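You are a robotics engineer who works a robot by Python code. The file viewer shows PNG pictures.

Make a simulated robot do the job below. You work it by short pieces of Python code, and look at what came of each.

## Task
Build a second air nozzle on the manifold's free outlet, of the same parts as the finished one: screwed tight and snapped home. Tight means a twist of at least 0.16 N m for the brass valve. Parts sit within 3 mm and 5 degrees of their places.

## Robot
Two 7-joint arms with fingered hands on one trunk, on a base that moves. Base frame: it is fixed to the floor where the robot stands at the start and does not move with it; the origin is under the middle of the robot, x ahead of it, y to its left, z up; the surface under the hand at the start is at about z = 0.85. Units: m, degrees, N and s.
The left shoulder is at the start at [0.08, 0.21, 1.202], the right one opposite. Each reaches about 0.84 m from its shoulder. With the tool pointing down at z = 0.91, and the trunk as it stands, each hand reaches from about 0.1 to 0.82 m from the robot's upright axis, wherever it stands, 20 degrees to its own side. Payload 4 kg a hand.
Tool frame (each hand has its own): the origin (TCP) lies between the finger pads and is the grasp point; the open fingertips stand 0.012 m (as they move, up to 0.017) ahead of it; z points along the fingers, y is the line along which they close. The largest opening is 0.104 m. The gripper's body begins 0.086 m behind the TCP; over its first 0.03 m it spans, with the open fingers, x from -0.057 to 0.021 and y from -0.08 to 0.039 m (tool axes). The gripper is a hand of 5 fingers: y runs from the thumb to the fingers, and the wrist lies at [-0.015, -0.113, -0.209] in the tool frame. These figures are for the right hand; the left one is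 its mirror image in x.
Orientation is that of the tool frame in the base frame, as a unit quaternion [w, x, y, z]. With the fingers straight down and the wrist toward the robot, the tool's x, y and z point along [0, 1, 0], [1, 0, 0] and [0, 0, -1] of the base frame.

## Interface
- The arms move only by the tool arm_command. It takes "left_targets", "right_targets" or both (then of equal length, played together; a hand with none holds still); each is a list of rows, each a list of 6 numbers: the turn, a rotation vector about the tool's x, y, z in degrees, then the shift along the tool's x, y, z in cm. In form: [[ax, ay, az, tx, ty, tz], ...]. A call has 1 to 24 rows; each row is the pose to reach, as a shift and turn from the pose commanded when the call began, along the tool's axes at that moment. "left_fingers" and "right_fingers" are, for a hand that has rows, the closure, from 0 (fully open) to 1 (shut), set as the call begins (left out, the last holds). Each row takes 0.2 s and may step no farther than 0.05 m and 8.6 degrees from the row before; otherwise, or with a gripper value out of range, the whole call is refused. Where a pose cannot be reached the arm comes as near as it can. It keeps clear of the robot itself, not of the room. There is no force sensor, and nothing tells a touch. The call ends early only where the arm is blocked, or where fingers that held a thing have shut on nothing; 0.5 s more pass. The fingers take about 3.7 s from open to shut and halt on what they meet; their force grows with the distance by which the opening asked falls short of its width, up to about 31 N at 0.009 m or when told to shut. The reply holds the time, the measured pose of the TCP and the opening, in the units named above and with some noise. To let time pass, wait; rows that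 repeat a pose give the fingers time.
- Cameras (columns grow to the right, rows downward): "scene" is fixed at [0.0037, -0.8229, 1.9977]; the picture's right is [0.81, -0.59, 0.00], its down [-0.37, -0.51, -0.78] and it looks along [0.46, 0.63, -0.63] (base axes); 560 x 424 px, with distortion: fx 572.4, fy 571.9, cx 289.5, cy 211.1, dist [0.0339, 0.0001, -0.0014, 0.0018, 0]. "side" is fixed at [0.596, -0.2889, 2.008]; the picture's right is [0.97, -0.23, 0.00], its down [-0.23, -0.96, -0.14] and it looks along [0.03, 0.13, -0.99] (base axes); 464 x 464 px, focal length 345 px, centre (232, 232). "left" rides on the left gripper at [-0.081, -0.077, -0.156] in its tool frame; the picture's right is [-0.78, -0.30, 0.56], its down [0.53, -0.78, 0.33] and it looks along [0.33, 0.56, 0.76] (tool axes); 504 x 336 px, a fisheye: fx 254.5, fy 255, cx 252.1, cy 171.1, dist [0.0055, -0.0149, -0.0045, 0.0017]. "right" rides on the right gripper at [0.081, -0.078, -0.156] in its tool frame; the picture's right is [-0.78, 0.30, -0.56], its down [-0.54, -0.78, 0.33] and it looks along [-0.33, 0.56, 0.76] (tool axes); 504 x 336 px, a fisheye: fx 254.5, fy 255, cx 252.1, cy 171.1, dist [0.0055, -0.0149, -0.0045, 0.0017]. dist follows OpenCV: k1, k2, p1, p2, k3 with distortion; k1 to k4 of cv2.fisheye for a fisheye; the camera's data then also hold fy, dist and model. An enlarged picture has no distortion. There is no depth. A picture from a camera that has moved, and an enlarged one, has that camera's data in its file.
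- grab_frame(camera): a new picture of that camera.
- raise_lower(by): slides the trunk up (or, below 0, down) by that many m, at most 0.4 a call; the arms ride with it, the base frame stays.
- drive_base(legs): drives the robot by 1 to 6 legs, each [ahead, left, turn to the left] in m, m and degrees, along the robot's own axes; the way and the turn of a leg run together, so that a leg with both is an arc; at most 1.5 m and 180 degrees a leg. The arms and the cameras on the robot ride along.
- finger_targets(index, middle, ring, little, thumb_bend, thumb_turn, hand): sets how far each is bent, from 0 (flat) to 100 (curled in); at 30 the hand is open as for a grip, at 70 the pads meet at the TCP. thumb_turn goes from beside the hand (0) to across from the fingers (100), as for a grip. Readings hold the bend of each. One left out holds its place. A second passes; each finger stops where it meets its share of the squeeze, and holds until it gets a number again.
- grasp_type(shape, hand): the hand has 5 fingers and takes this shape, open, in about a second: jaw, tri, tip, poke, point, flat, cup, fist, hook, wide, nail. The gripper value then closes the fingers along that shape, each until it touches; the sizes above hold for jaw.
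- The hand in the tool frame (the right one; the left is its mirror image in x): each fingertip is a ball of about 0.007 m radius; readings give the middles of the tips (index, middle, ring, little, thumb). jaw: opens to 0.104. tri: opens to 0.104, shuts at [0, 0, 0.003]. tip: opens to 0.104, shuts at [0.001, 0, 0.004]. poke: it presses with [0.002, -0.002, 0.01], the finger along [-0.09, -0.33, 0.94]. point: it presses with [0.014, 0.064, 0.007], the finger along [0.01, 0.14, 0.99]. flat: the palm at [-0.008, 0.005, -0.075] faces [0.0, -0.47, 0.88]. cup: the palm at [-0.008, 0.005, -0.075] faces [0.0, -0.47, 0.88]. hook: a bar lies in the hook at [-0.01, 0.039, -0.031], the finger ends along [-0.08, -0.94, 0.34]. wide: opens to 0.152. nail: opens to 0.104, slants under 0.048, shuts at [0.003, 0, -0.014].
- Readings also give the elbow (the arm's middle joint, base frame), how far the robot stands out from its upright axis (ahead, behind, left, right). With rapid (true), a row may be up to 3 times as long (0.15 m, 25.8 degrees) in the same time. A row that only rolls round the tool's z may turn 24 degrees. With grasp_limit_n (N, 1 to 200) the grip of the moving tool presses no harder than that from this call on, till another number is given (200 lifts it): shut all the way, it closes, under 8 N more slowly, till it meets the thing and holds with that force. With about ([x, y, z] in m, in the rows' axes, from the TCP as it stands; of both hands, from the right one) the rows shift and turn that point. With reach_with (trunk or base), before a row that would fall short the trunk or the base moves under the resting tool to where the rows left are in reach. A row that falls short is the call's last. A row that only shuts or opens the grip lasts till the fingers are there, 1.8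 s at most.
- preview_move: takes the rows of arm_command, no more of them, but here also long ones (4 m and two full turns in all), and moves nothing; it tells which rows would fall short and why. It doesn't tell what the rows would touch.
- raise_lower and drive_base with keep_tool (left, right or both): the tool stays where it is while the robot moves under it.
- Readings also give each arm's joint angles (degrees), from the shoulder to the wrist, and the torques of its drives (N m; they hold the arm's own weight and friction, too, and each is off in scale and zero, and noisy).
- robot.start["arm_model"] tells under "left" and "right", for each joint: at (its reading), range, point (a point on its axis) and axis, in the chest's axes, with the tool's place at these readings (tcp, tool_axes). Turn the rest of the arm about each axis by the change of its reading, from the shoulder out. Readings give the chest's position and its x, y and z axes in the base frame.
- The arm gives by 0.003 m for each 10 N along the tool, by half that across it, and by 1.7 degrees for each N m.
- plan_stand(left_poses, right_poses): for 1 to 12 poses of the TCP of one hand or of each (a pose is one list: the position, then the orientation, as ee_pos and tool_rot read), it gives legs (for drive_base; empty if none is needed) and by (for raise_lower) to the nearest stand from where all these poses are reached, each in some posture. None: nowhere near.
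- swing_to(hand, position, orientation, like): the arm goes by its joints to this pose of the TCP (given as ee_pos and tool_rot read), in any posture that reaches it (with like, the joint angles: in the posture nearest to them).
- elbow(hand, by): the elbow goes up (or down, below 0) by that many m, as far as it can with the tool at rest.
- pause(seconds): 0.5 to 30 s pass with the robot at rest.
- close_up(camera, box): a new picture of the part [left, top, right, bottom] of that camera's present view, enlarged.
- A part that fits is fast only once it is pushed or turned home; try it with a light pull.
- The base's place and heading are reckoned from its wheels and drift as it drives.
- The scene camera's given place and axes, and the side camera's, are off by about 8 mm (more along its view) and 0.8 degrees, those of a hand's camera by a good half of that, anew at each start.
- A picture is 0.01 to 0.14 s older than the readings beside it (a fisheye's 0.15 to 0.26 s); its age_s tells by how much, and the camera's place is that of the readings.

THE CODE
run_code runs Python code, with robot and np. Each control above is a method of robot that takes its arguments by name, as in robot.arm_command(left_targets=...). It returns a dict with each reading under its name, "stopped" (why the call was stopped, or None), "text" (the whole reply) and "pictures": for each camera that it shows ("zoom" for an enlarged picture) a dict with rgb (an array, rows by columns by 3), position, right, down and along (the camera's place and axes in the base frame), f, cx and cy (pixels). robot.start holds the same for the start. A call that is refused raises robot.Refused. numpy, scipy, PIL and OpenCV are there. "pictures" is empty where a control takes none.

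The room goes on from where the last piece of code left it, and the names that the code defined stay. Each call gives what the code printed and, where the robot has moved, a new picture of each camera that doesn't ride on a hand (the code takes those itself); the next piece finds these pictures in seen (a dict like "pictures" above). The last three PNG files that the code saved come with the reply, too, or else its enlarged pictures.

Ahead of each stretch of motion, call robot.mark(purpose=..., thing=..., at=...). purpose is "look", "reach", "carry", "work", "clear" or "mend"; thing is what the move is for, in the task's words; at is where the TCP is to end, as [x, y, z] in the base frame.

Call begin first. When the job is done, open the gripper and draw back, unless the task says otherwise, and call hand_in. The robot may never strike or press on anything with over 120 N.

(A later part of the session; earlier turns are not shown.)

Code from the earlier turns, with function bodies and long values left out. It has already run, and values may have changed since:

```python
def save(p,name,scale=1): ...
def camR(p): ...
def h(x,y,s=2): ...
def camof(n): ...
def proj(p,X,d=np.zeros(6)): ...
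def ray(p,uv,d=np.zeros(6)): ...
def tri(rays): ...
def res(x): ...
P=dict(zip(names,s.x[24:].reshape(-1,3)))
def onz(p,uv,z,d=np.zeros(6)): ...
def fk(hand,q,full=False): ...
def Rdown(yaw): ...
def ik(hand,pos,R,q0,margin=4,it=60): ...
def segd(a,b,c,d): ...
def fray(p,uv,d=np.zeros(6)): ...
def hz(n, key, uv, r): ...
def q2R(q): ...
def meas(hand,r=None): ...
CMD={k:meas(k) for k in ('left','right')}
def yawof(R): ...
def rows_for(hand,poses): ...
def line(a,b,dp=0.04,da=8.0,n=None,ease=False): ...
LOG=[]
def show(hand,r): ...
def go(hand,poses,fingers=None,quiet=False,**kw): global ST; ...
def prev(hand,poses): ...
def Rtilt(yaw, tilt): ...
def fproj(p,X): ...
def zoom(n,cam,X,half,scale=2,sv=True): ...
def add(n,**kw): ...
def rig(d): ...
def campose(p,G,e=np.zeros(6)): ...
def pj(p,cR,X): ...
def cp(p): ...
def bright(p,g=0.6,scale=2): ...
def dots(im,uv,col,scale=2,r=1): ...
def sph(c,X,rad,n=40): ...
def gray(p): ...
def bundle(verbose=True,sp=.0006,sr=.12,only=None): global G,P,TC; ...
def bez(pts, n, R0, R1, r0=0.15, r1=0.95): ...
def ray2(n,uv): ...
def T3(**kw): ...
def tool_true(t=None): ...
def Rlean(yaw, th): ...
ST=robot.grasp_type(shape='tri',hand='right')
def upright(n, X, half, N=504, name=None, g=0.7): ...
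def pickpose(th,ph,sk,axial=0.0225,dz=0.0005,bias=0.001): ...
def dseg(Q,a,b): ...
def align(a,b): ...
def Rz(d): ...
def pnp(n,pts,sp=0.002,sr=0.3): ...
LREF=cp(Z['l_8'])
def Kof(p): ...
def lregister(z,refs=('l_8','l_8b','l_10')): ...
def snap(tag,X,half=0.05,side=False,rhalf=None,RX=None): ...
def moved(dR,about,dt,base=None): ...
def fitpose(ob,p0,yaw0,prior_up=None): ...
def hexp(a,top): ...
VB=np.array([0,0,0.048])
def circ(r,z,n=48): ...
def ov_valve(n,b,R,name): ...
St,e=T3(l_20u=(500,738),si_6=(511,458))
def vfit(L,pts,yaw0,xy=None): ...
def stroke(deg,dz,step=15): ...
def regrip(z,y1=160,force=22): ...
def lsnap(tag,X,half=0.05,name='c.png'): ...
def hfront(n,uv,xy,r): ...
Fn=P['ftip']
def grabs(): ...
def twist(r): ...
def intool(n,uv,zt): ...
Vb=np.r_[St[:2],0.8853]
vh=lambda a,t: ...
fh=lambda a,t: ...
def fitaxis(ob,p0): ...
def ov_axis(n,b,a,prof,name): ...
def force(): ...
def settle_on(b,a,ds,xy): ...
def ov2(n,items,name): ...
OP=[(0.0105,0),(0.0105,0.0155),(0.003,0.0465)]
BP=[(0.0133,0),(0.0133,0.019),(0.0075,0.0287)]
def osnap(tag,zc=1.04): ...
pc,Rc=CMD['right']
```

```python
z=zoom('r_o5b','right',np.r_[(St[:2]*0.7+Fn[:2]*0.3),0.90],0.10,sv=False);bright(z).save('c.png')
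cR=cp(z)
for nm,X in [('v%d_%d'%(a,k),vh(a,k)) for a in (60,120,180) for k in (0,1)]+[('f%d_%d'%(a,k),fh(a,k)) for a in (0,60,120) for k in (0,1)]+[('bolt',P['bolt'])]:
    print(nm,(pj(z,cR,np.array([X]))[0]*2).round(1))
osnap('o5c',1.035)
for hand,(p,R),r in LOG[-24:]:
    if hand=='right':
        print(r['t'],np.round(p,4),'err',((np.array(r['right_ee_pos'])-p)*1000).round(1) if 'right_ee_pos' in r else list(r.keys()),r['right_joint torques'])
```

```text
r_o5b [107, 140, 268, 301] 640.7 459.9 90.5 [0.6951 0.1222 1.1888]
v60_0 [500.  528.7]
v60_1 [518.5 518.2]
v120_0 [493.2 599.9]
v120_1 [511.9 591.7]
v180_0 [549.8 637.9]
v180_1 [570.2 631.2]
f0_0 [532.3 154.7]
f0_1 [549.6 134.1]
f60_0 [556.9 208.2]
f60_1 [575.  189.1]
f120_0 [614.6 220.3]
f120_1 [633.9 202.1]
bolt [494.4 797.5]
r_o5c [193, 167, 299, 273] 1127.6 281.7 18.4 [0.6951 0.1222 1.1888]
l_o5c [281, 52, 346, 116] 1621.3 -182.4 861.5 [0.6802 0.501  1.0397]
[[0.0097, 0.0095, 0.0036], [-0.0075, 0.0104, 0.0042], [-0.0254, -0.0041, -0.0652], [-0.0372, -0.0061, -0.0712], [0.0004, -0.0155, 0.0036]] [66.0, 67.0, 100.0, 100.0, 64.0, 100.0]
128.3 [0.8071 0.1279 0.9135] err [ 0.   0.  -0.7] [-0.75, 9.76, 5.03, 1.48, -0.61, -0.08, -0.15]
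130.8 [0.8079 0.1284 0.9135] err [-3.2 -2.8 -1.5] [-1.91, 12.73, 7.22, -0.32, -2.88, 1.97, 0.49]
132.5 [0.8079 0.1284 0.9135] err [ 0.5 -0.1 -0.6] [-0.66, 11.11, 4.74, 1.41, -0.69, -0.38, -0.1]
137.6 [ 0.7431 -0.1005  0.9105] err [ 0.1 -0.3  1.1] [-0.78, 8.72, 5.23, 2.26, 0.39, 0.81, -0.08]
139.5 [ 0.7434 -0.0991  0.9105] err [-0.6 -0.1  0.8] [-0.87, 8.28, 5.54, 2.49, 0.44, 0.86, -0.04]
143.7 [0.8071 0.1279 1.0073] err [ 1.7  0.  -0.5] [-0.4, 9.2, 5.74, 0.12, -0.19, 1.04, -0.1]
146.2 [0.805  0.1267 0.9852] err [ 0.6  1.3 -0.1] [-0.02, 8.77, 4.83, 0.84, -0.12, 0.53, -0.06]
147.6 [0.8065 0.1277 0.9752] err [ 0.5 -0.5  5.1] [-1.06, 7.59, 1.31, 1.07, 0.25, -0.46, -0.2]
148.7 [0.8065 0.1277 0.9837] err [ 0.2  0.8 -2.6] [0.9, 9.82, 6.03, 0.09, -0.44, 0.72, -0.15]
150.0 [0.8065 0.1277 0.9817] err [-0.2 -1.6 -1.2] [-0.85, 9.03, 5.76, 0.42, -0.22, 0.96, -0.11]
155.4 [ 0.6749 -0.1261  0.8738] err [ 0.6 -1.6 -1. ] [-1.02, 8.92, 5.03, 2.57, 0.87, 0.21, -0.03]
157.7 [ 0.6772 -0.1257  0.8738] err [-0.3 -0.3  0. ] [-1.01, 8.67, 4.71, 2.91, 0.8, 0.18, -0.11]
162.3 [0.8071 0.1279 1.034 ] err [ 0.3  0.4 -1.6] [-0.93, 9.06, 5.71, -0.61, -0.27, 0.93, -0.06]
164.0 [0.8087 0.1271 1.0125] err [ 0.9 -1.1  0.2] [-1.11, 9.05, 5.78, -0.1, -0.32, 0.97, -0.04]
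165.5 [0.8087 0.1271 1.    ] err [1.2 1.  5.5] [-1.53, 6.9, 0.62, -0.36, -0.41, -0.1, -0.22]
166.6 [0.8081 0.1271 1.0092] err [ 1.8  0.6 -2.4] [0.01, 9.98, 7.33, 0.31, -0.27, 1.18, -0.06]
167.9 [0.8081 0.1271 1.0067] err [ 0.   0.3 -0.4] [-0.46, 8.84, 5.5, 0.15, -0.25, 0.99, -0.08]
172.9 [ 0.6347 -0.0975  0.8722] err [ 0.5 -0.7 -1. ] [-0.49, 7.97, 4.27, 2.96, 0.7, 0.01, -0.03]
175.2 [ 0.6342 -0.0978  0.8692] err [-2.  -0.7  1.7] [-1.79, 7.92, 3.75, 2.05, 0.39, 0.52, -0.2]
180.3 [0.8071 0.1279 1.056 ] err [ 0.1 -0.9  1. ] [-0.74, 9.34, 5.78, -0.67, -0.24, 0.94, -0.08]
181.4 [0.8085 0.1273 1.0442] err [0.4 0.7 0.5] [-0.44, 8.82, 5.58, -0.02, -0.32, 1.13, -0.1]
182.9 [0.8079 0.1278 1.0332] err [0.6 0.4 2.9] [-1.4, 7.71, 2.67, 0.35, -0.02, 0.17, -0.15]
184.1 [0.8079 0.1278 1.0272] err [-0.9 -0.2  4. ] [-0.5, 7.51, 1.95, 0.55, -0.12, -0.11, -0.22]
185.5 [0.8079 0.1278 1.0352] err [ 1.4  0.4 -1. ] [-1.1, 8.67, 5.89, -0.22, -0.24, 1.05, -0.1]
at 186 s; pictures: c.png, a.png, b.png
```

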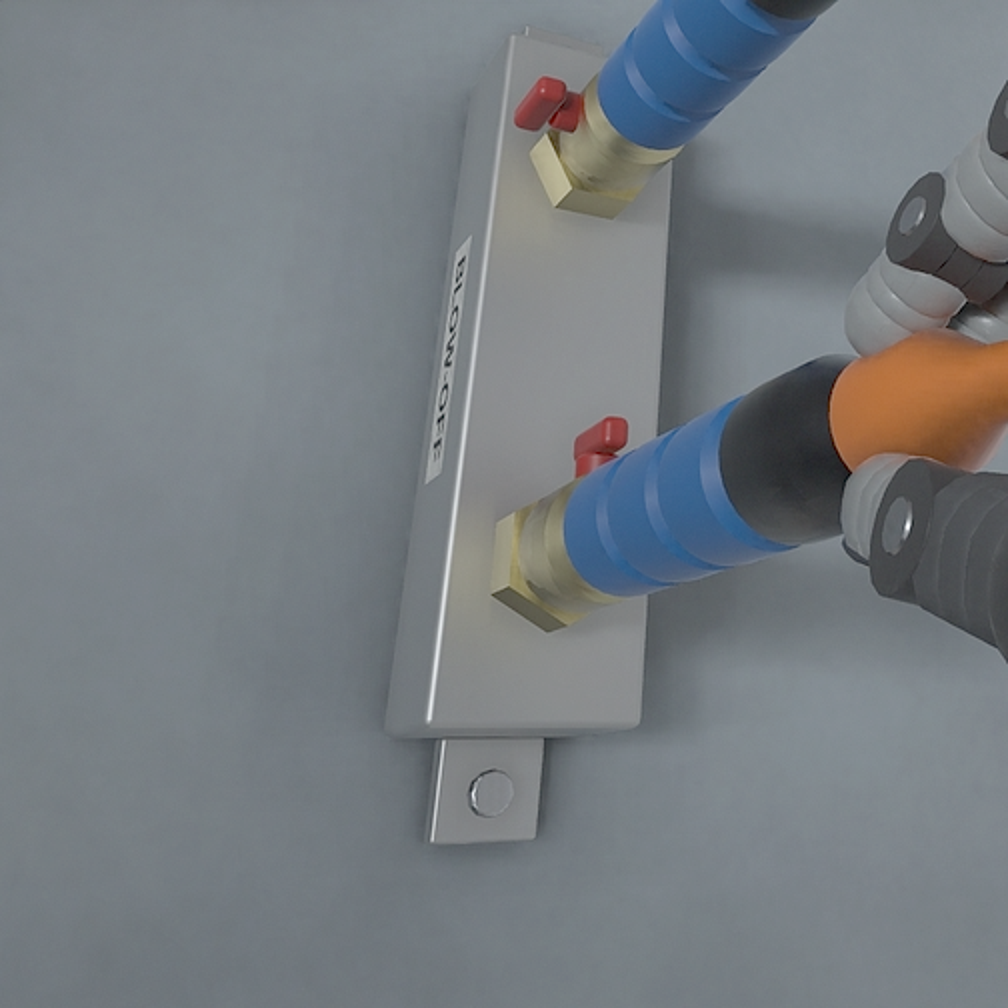

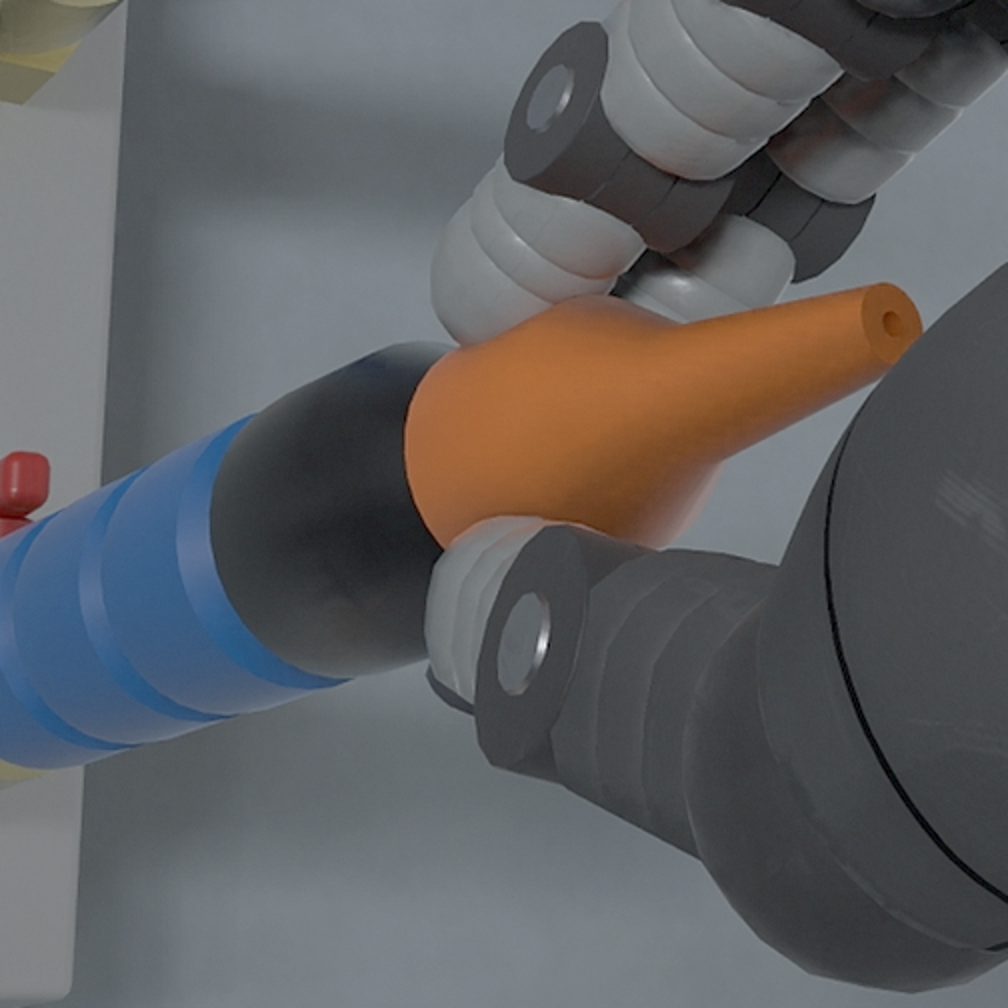

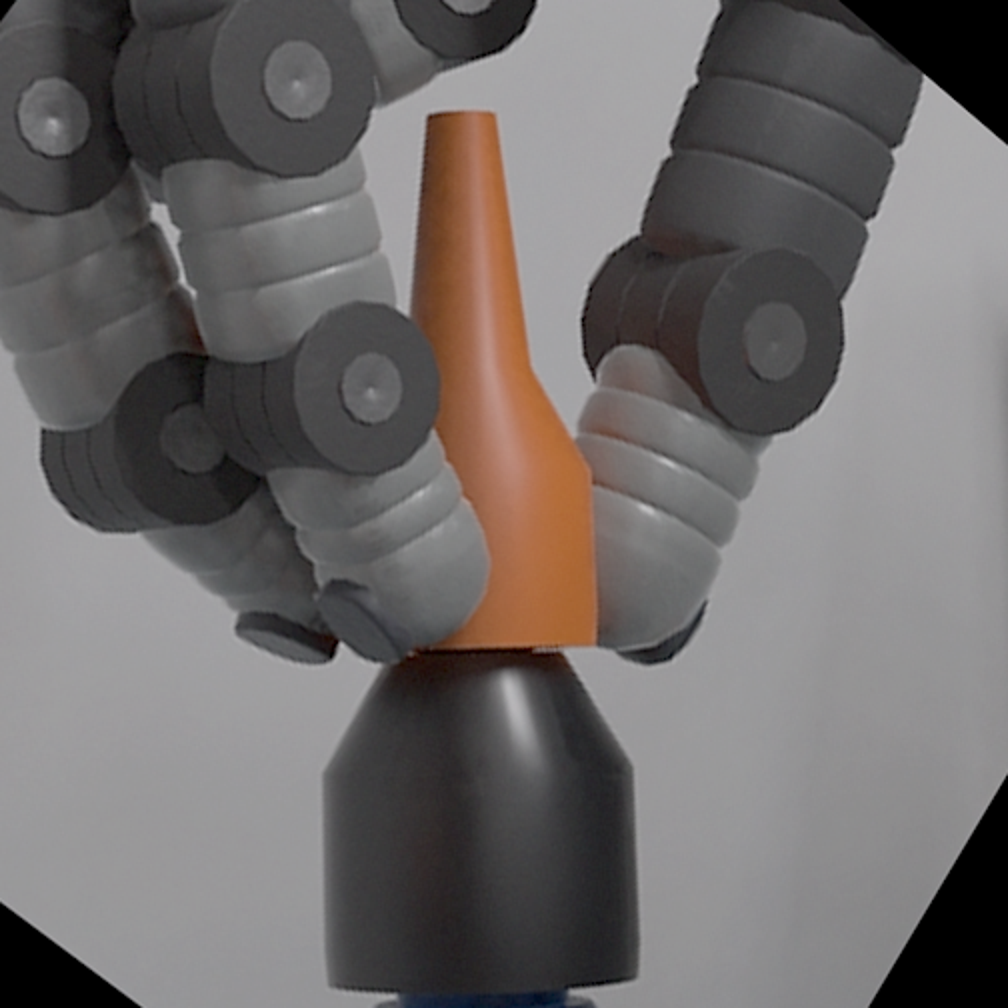

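```python
pnp('r_o5b',[(vh(60,0),(498,524)),(vh(60,1),(517,513)),(vh(120,0),(491,595)),(vh(120,1),(510,586)),(vh(180,0),(548,633)),(vh(180,1),(568,626)),(fh(0,0),(530,152)),(fh(0,1),(549,132)),(fh(60,0),(555,206)),(fh(60,1),(573,187)),(fh(120,0),(613,219)),(fh(120,1),(632,200)),(P['bolt'],(492,792))])
def lraw(tag,X,half,name):
    z=zoom('l_'+tag,'left',X,half*1.1,sv=False);z['pose']=LREF;upright('l_'+tag,X,half,name=name,g=0.6)
bo,ao=fitaxis([('l_o5cu','pt',0.0465,[(462,112)]),('l_o5cu','sil',0.0105,[(591,480),(597,640)]),('l_o5cu','rim',(0.0105,0),[(597,645),(500,646),(420,647)]),
 ('r_o5c','pt',0.0465,[(892,324)]),('r_o5c','rim',(0.0105,0),[(404,440),(413,498),(420,381),(441,546)]),('r_o5c','sil',0.0105,[(490,337),(540,312)])],np.r_[St[:2],1.023])
bb,ab=fitaxis([('l_o5cu','sil',0.0133,[(322,780),(327,980),(633,770),(639,975)]),('l_o5cu','rim',(0.0133,0),[(328,986),(639,980),(480,993)]),
 ('r_o5c','rim',(0.0133,0.019),[(420,341),(445,342),(390,345)]),('r_o5c','rim',(0.0133,0),[(210,515),(222,458),(230,597),(280,655)])],np.r_[St[:2],0.994])
ov2('r_o5c',[(bo,ao,OP,'lime'),(bb,ab,BP,'red')],'a.png');ov2('l_o5cu',[(bo,ao,OP,'lime'),(bb,ab,BP,'red')],'b.png')
lraw('o5v',np.r_[St[:2],0.93],0.04,'c.png')
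```

```text
pnp [-0.49 -1.32  1.28] [ 0.01 -0.09  0.06] rms 0.26
base [0.8107 0.1259 1.0225] off mm [ 3.19 -1.72] tilt [ 2.31 -2.49] rms 0.42
base [0.8097 0.1266 0.994 ] off mm [ 2.2  -1.04] tilt [ 2.03 -1.59] rms 0.42
l_o5v [325, 113, 379, 167] 1880.1 -546.8 505.7 [0.6802 0.501  1.0397]
at 186 s; pictures: a.png, b.png, c.png
```

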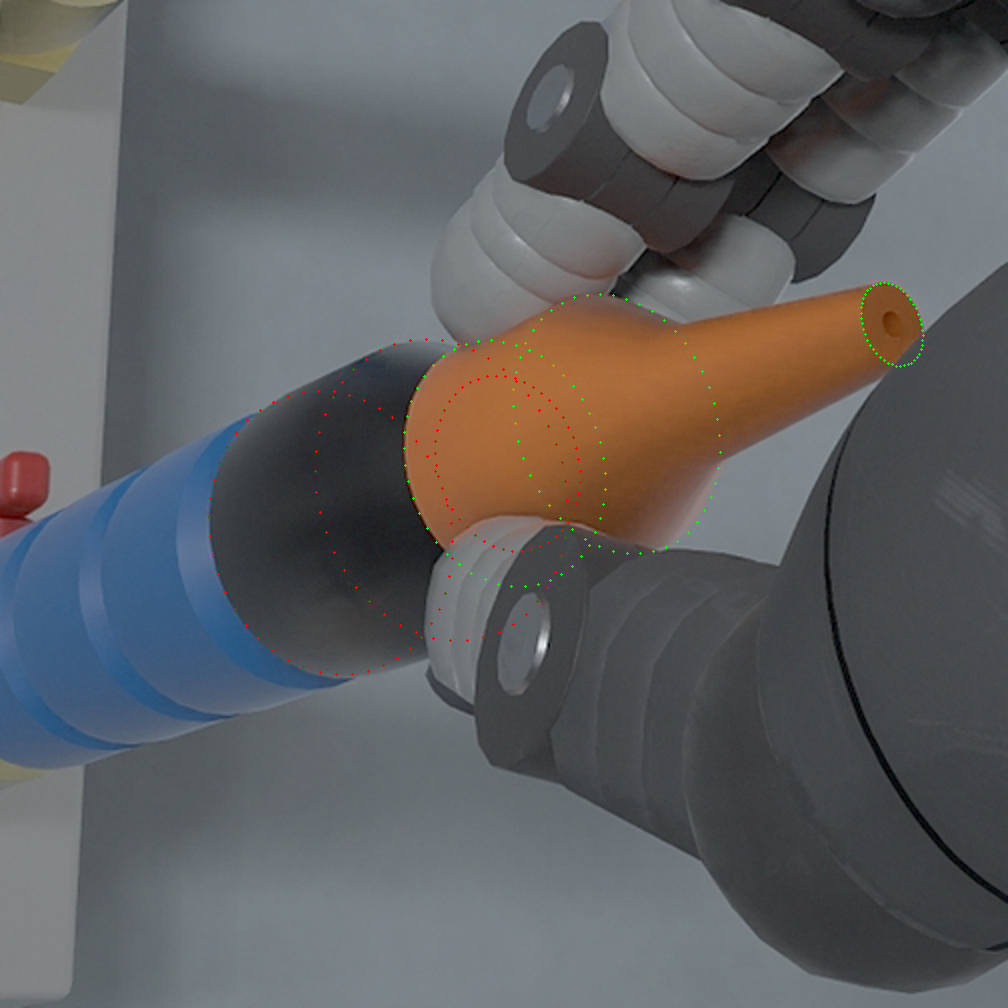

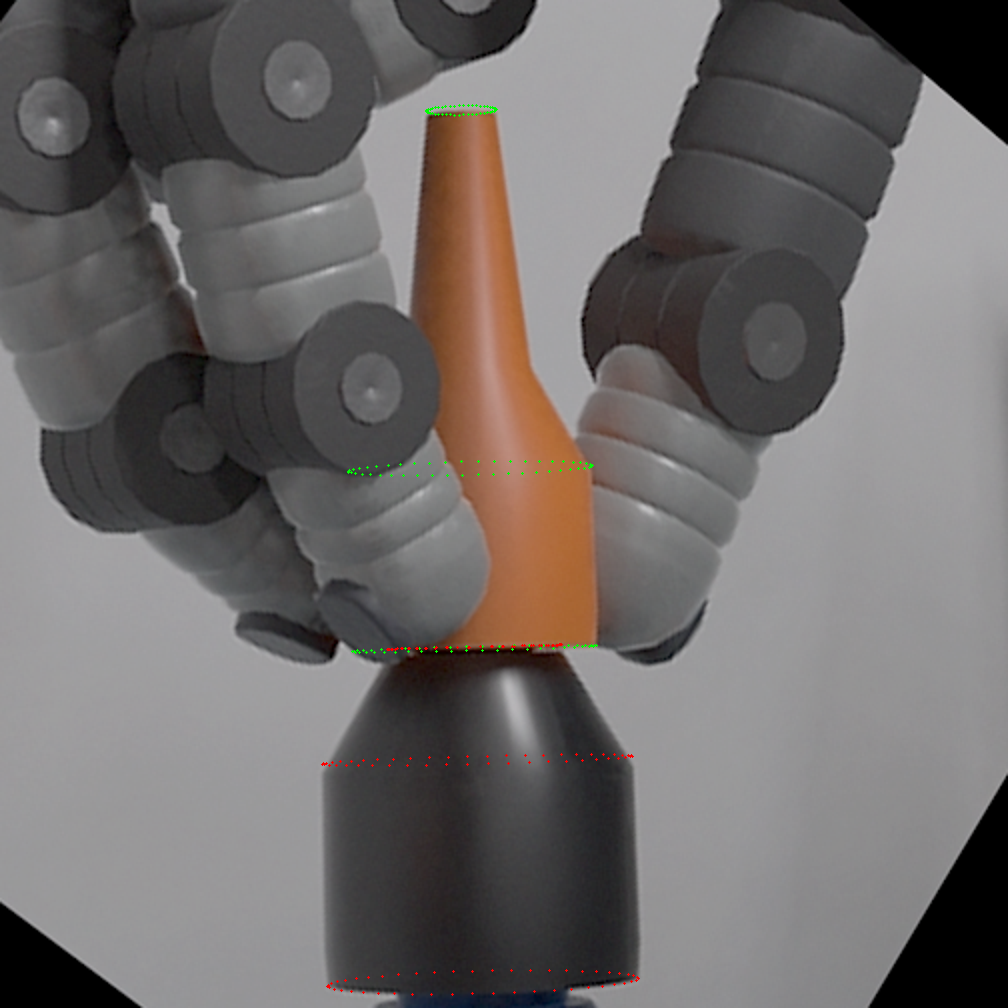

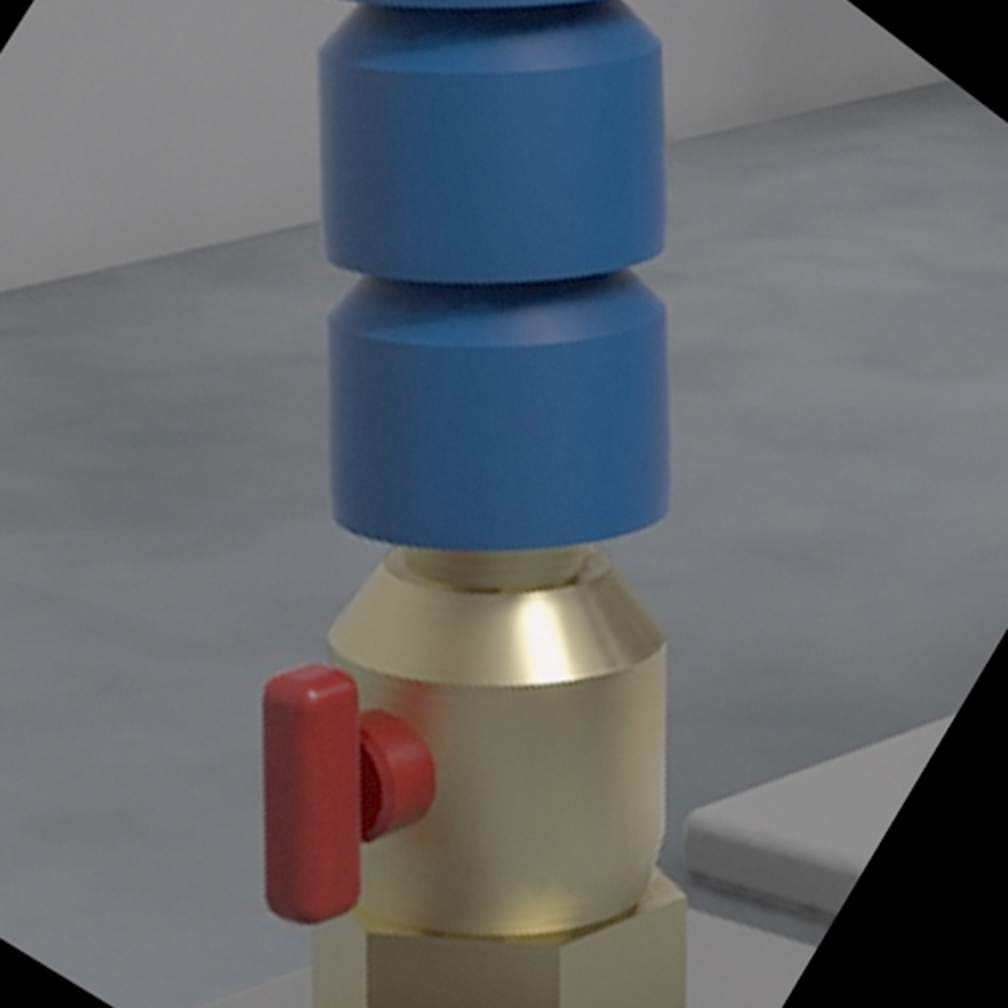

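```python
pc,Rc=CMD['right']
SX=np.array([0.8081,0.1273])
ps=settle_on(bo,ao,[-0.0005,-0.002,-0.005,-0.010,-0.015,-0.019,-0.021,-0.021],SX)
print(prev('right',ps)['text'][:30])
robot.mark(purpose="mend",thing="blue hose, with adapter and tip, on the brass valve",at=[float(v) for v in ps[-1][0]])
r=go('right',ps);force()
z=zoom('r_m1','right',np.r_[St[:2]+[0,0.008],0.99],0.085,sv=False);bright(z).save('a.png')
lraw('m1',np.r_[St[:2],1.0],0.095,'b.png')
lraw('m1v',np.r_[St[:2],0.945],0.04,'c.png')
print(ST['right_fingertips'],ST['right_bend'])
```

```text
every row is in reach
right fingertips at the last pose, as now bent (base frame): [[0.803, 0.143, 1.051], [0.819, 0.133, 1.052], [0.816, 0.108, 1.122], [0.823, 0.099, 1.127], [0.797, 0.117, 1.052]]
every row is in reach
right fi
t=187.9 right pos [0.8052 0.1301 1.0548] err_mm [ 0.4  0.4 -1.2] rot_err [-0.25 -0.21  0.11] yaw 45.2 open 0.0086 stopped None
   q [45.2, 100.0, -83.7, 110.8, 83.1, -56.1, 26.1] tau [-0.7, 9.31, 5.69, -0.54, -0.32, 1.0, -0.1] chest z 1.2018
force by hand [-0.1 -0.4  0.4]
r_m1 [121, 141, 296, 316] 594.7 386.8 77.3 [0.6854 0.1327 1.2047]
l_m1 [260, 36, 394, 170] 748.0 -23.3 503.8 [0.6803 0.5011 1.0396]
l_m1v [319, 104, 374, 160] 1880.1 -502.3 568.7 [0.6803 0.5011 1.0396]
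[[0.0085, 0.0098, 0.0047], [-0.0075, 0.0104, 0.0042], [-0.0254, -0.0041, -0.0652], [-0.0372, -0.0061, -0.0712], [-0.0015, -0.0168, 0.003]] [67.0, 67.0, 100.0, 100.0, 64.0, 100.0]
at 188 s; pictures: scene, side, a.png, b.png, c.png
```

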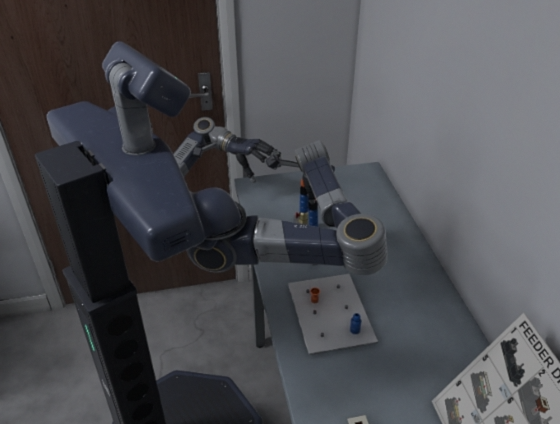

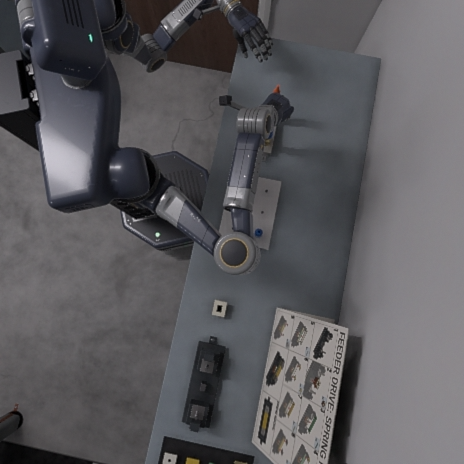

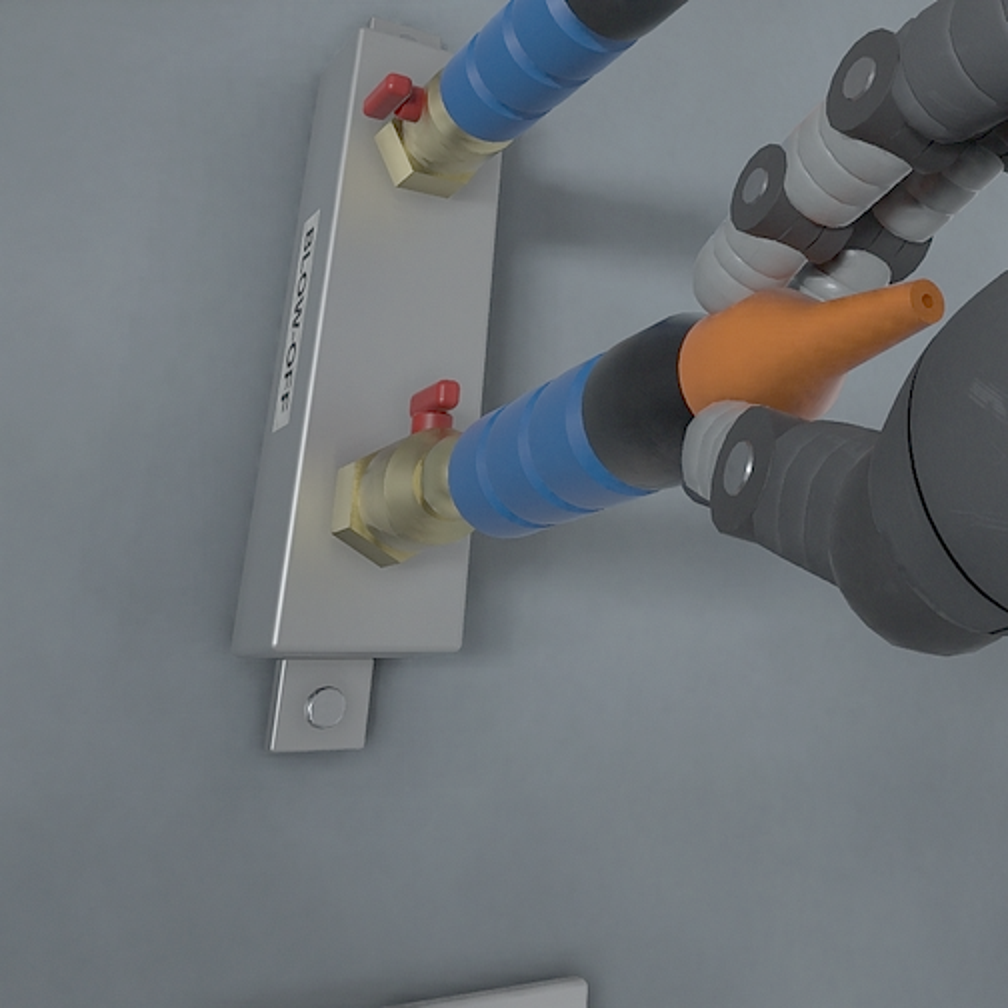

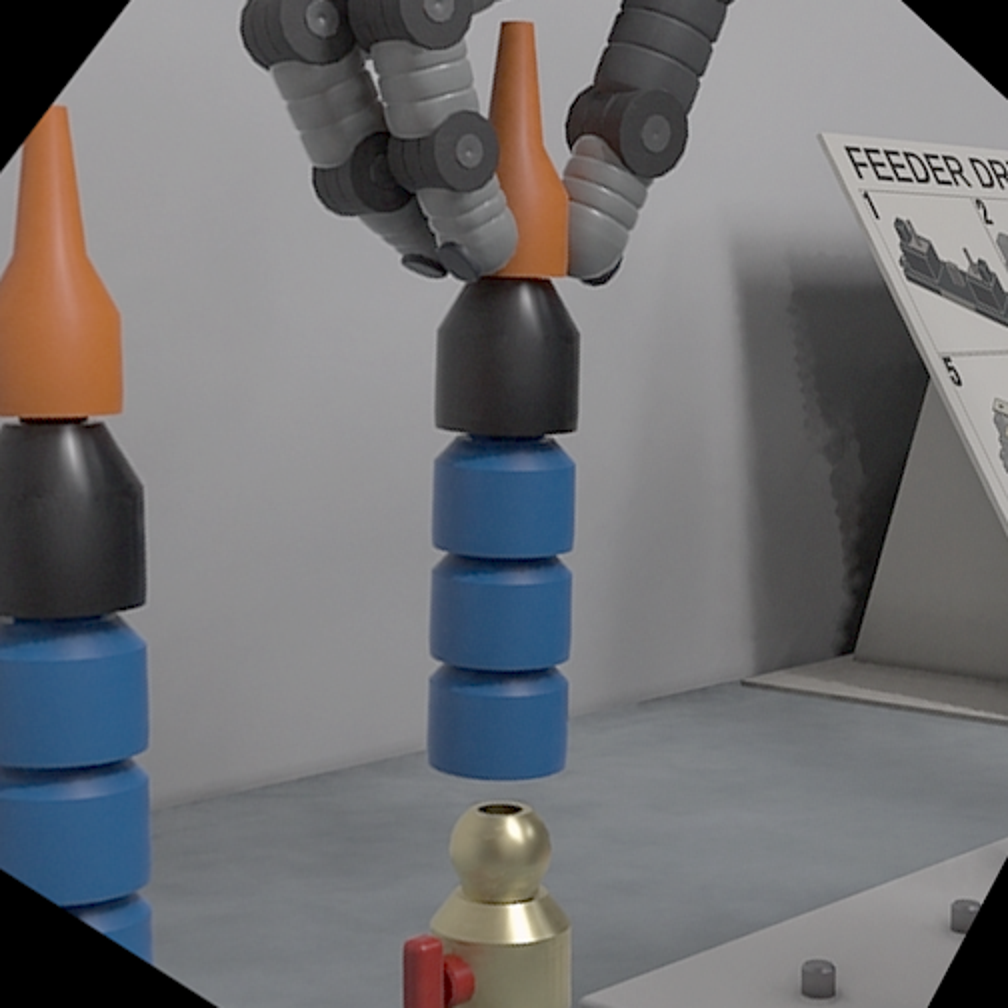

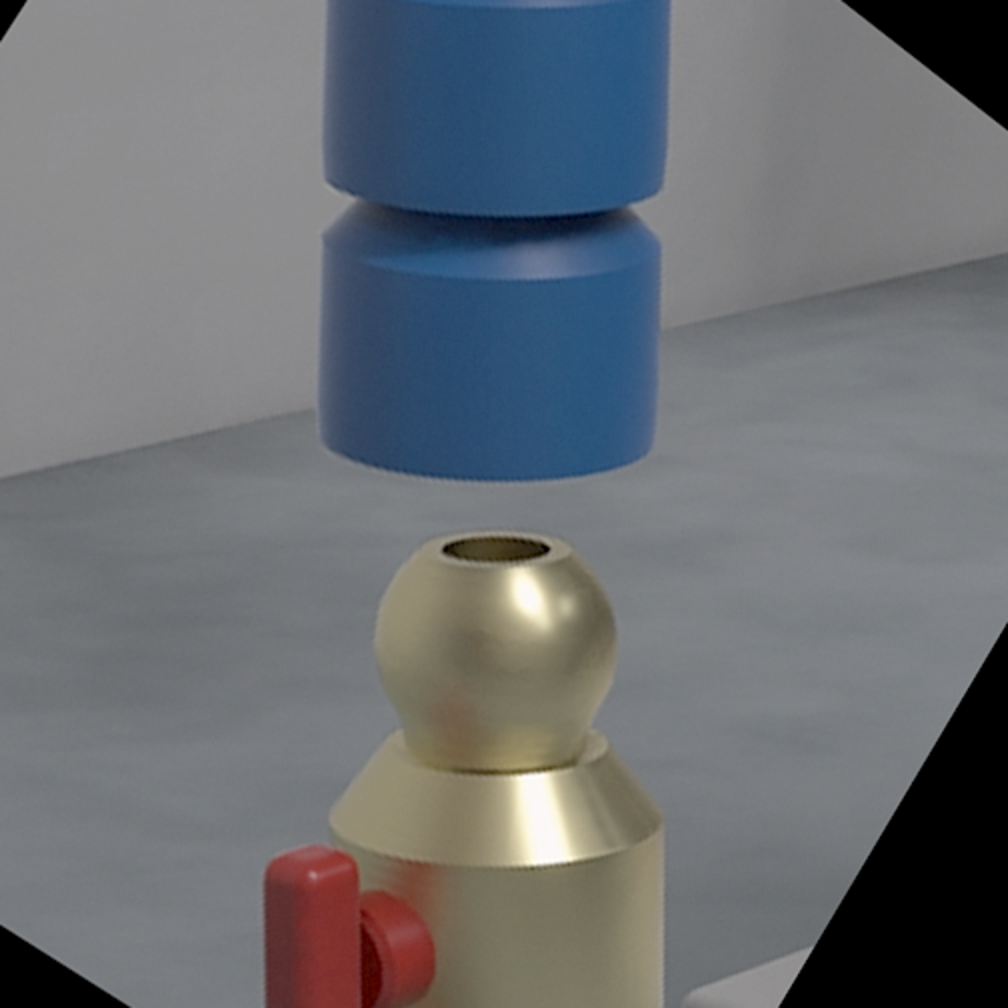

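```python
lraw('m1t',np.r_[St[:2],1.05],0.043,'b.png')
z=zoom('r_m1v','right',np.r_[St[:2],0.95],0.05,sv=False);bright(z).save('a.png')
z=zoom('r_m1t','right',np.r_[St[:2],1.055],0.04,sv=False);bright(z).save('c.png')
```

```text
l_m1t [277, 45, 338, 106] 1671.3 -153.6 941.5 [0.6803 0.5011 1.0396]
r_m1v [149, 196, 239, 286] 1207.0 562.6 -118.4 [0.6854 0.1327 1.2047]
r_m1t [199, 170, 304, 276] 1127.6 254.7 4.5 [0.6854 0.1327 1.2047]
at 188 s; pictures: b.png, a.png, c.png
```

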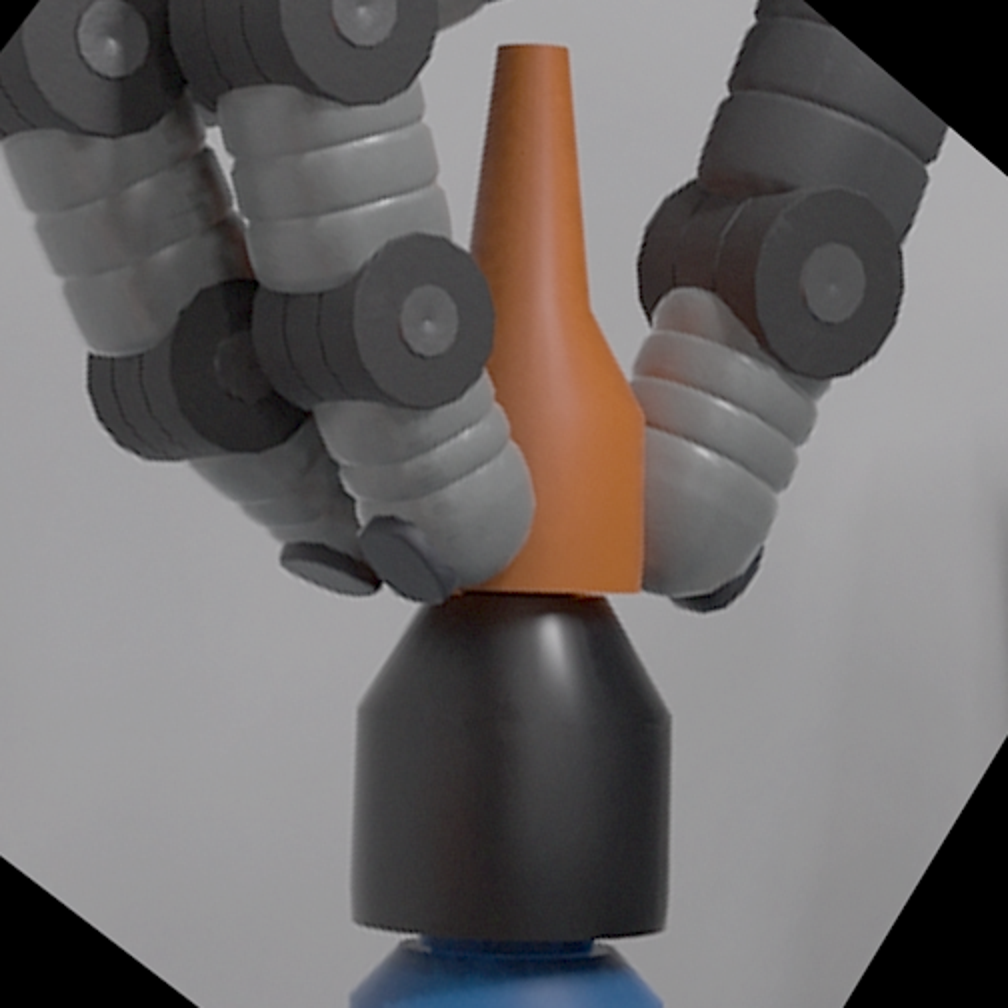

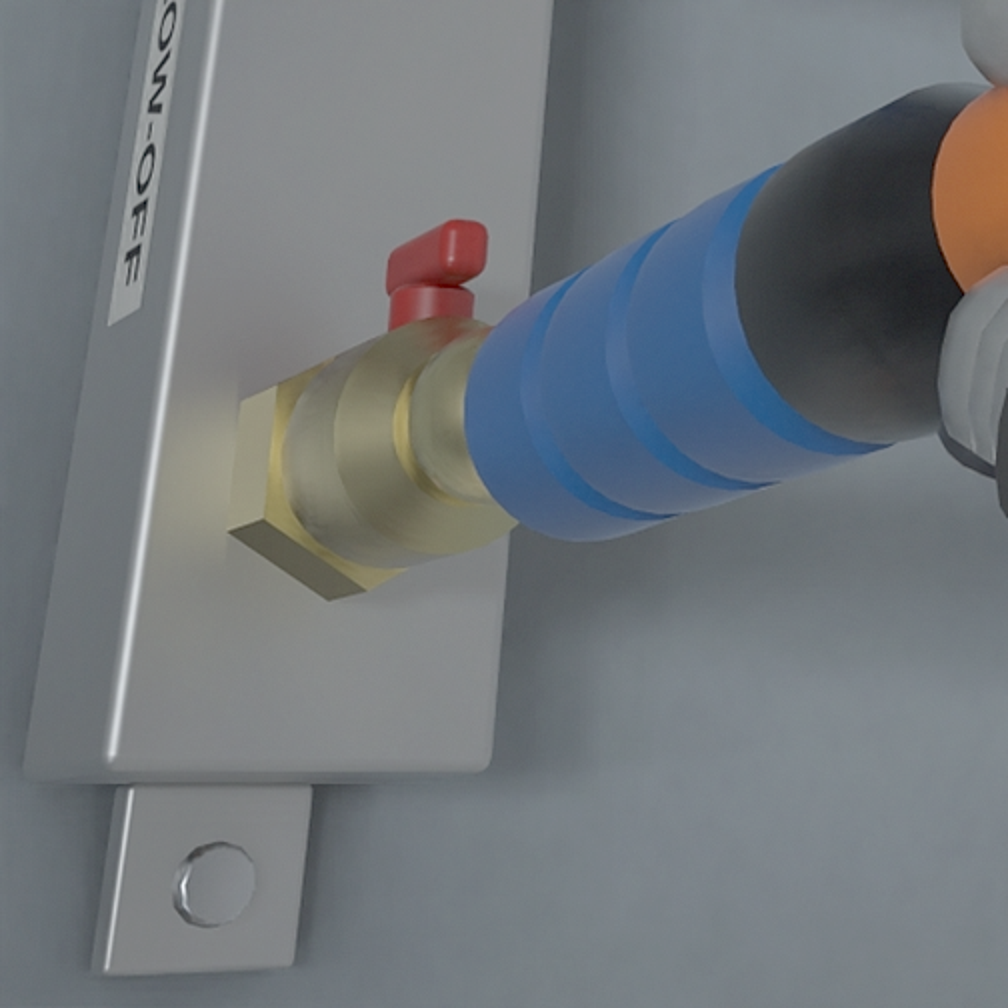

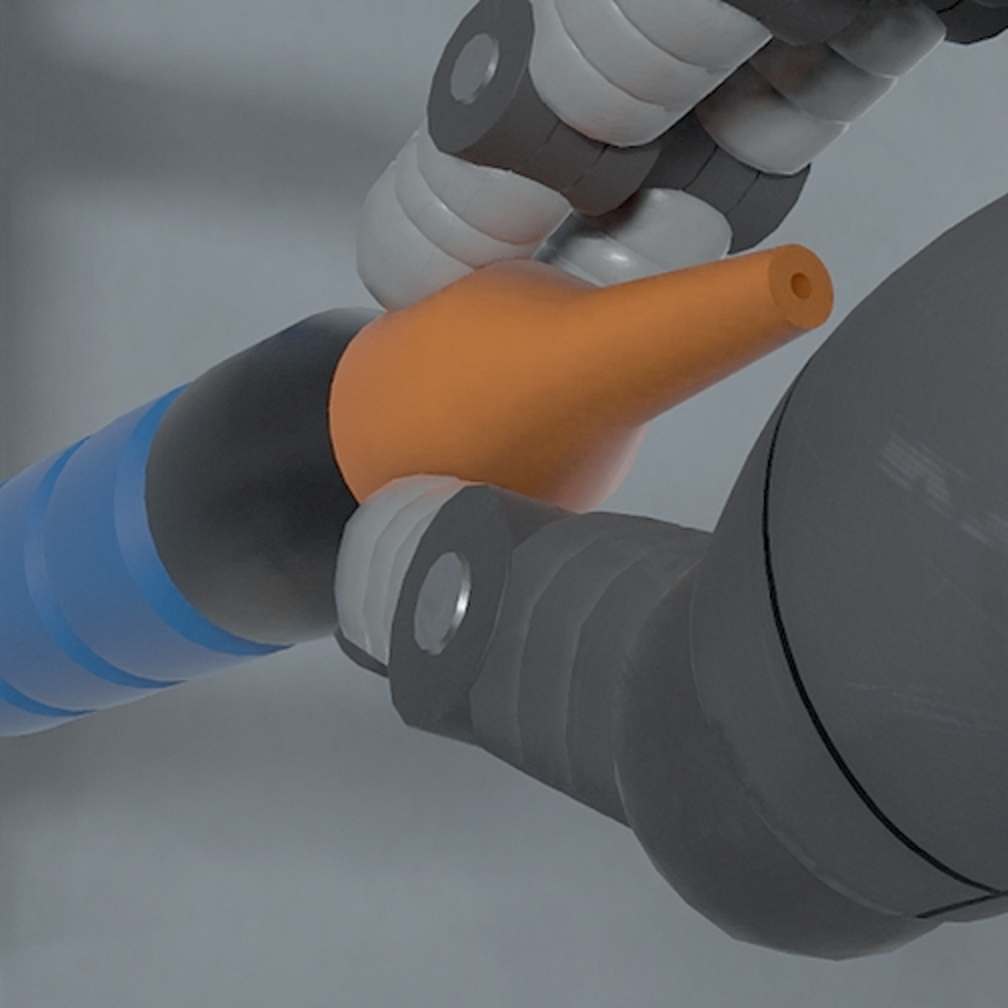

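```python
pnp('r_m1',[(vh(60,0),(338,470)),(vh(60,1),(355,462)),(vh(120,0),(332,533)),(vh(120,1),(350,527)),(vh(180,0),(383,567)),(vh(180,1),(401,562)),(fh(0,0),(374,138)),(fh(0,1),(391,121)),(fh(60,0),(396,187)),(fh(60,1),(413,171)),(fh(120,0),(447,198)),(fh(120,1),(465,183)),(P['bolt'],(327,707))])
bh,ah=fitaxis([('l_m1tu','pt',0.1395,[(533,45)]),('l_m1tu','sil',0.0133,[(357,720),(352,915),(671,722),(666,922)]),
 ('l_m1vu','sil',0.0133,[(326,10),(318,425),(669,10),(656,430)]),('l_m1vu','rim',(0.0133,0),[(487,481),(380,470),(600,472)]),
 ('r_m1t','pt',0.1395,[(800,286)]),('r_m1t','rim',(0.0105,0.093),[(329,405),(338,460),(347,345),(358,500)]),('r_m1t','rim',(0.0133,0.064),[(145,490),(158,428),(163,567),(215,625)]),
 ('r_m1v','rim',(0.0133,0),[(464,405),(475,355),(476,468),(505,512),(545,536)])],np.r_[St[:2],0.951])
bv,av=fitaxis([('l_m1vu','pt',0.0173,[(496,548)]),('l_m1vu','sil',0.0133,[(329,820),(665,820),(664,1000)]),
 ('r_m1v','rim',(0.009,0),[(393,430),(402,390),(403,468),(435,498)]),('r_m1v','rim',(0.0133,-0.006),[(334,440),(347,385),(352,505),(400,547)])],np.r_[St[:2],0.926])
HP=[(0.0133,0),(0.0133,0.064),(0.0133,0.083),(0.0105,0.093),(0.0105,0.1085),(0.003,0.1395)];VP=[(0.009,0),(0.0133,-0.006)]
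ov2('r_m1v',[(bh,ah,HP,'lime'),(bv,av,VP,'red')],'a.png');ov2('l_m1vu',[(bh,ah,HP,'lime'),(bv,av,VP,'red')],'b.png');ov2('r_m1t',[(bh,ah,HP,'lime')],'c.png')
print(Vb,Vb+VB,'grip',bh+ah*0.1)
```

```text
pnp [-1.81 -3.86  1.35] [ 0.09  0.04 -0.01] rms 0.46
base [0.8096 0.125  0.9497] off mm [ 2.13 -2.57] tilt [-2.    1.42] rms 0.87
base [0.8081 0.1276 0.924 ] off mm [ 0.57 -0.03] tilt [ 0.8  -0.29] rms 0.8
[0.8075 0.1276 0.8853] [0.8075 0.1276 0.9333] grip [0.8062 0.1275 1.0496]
at 188 s; pictures: a.png, b.png, c.png
```

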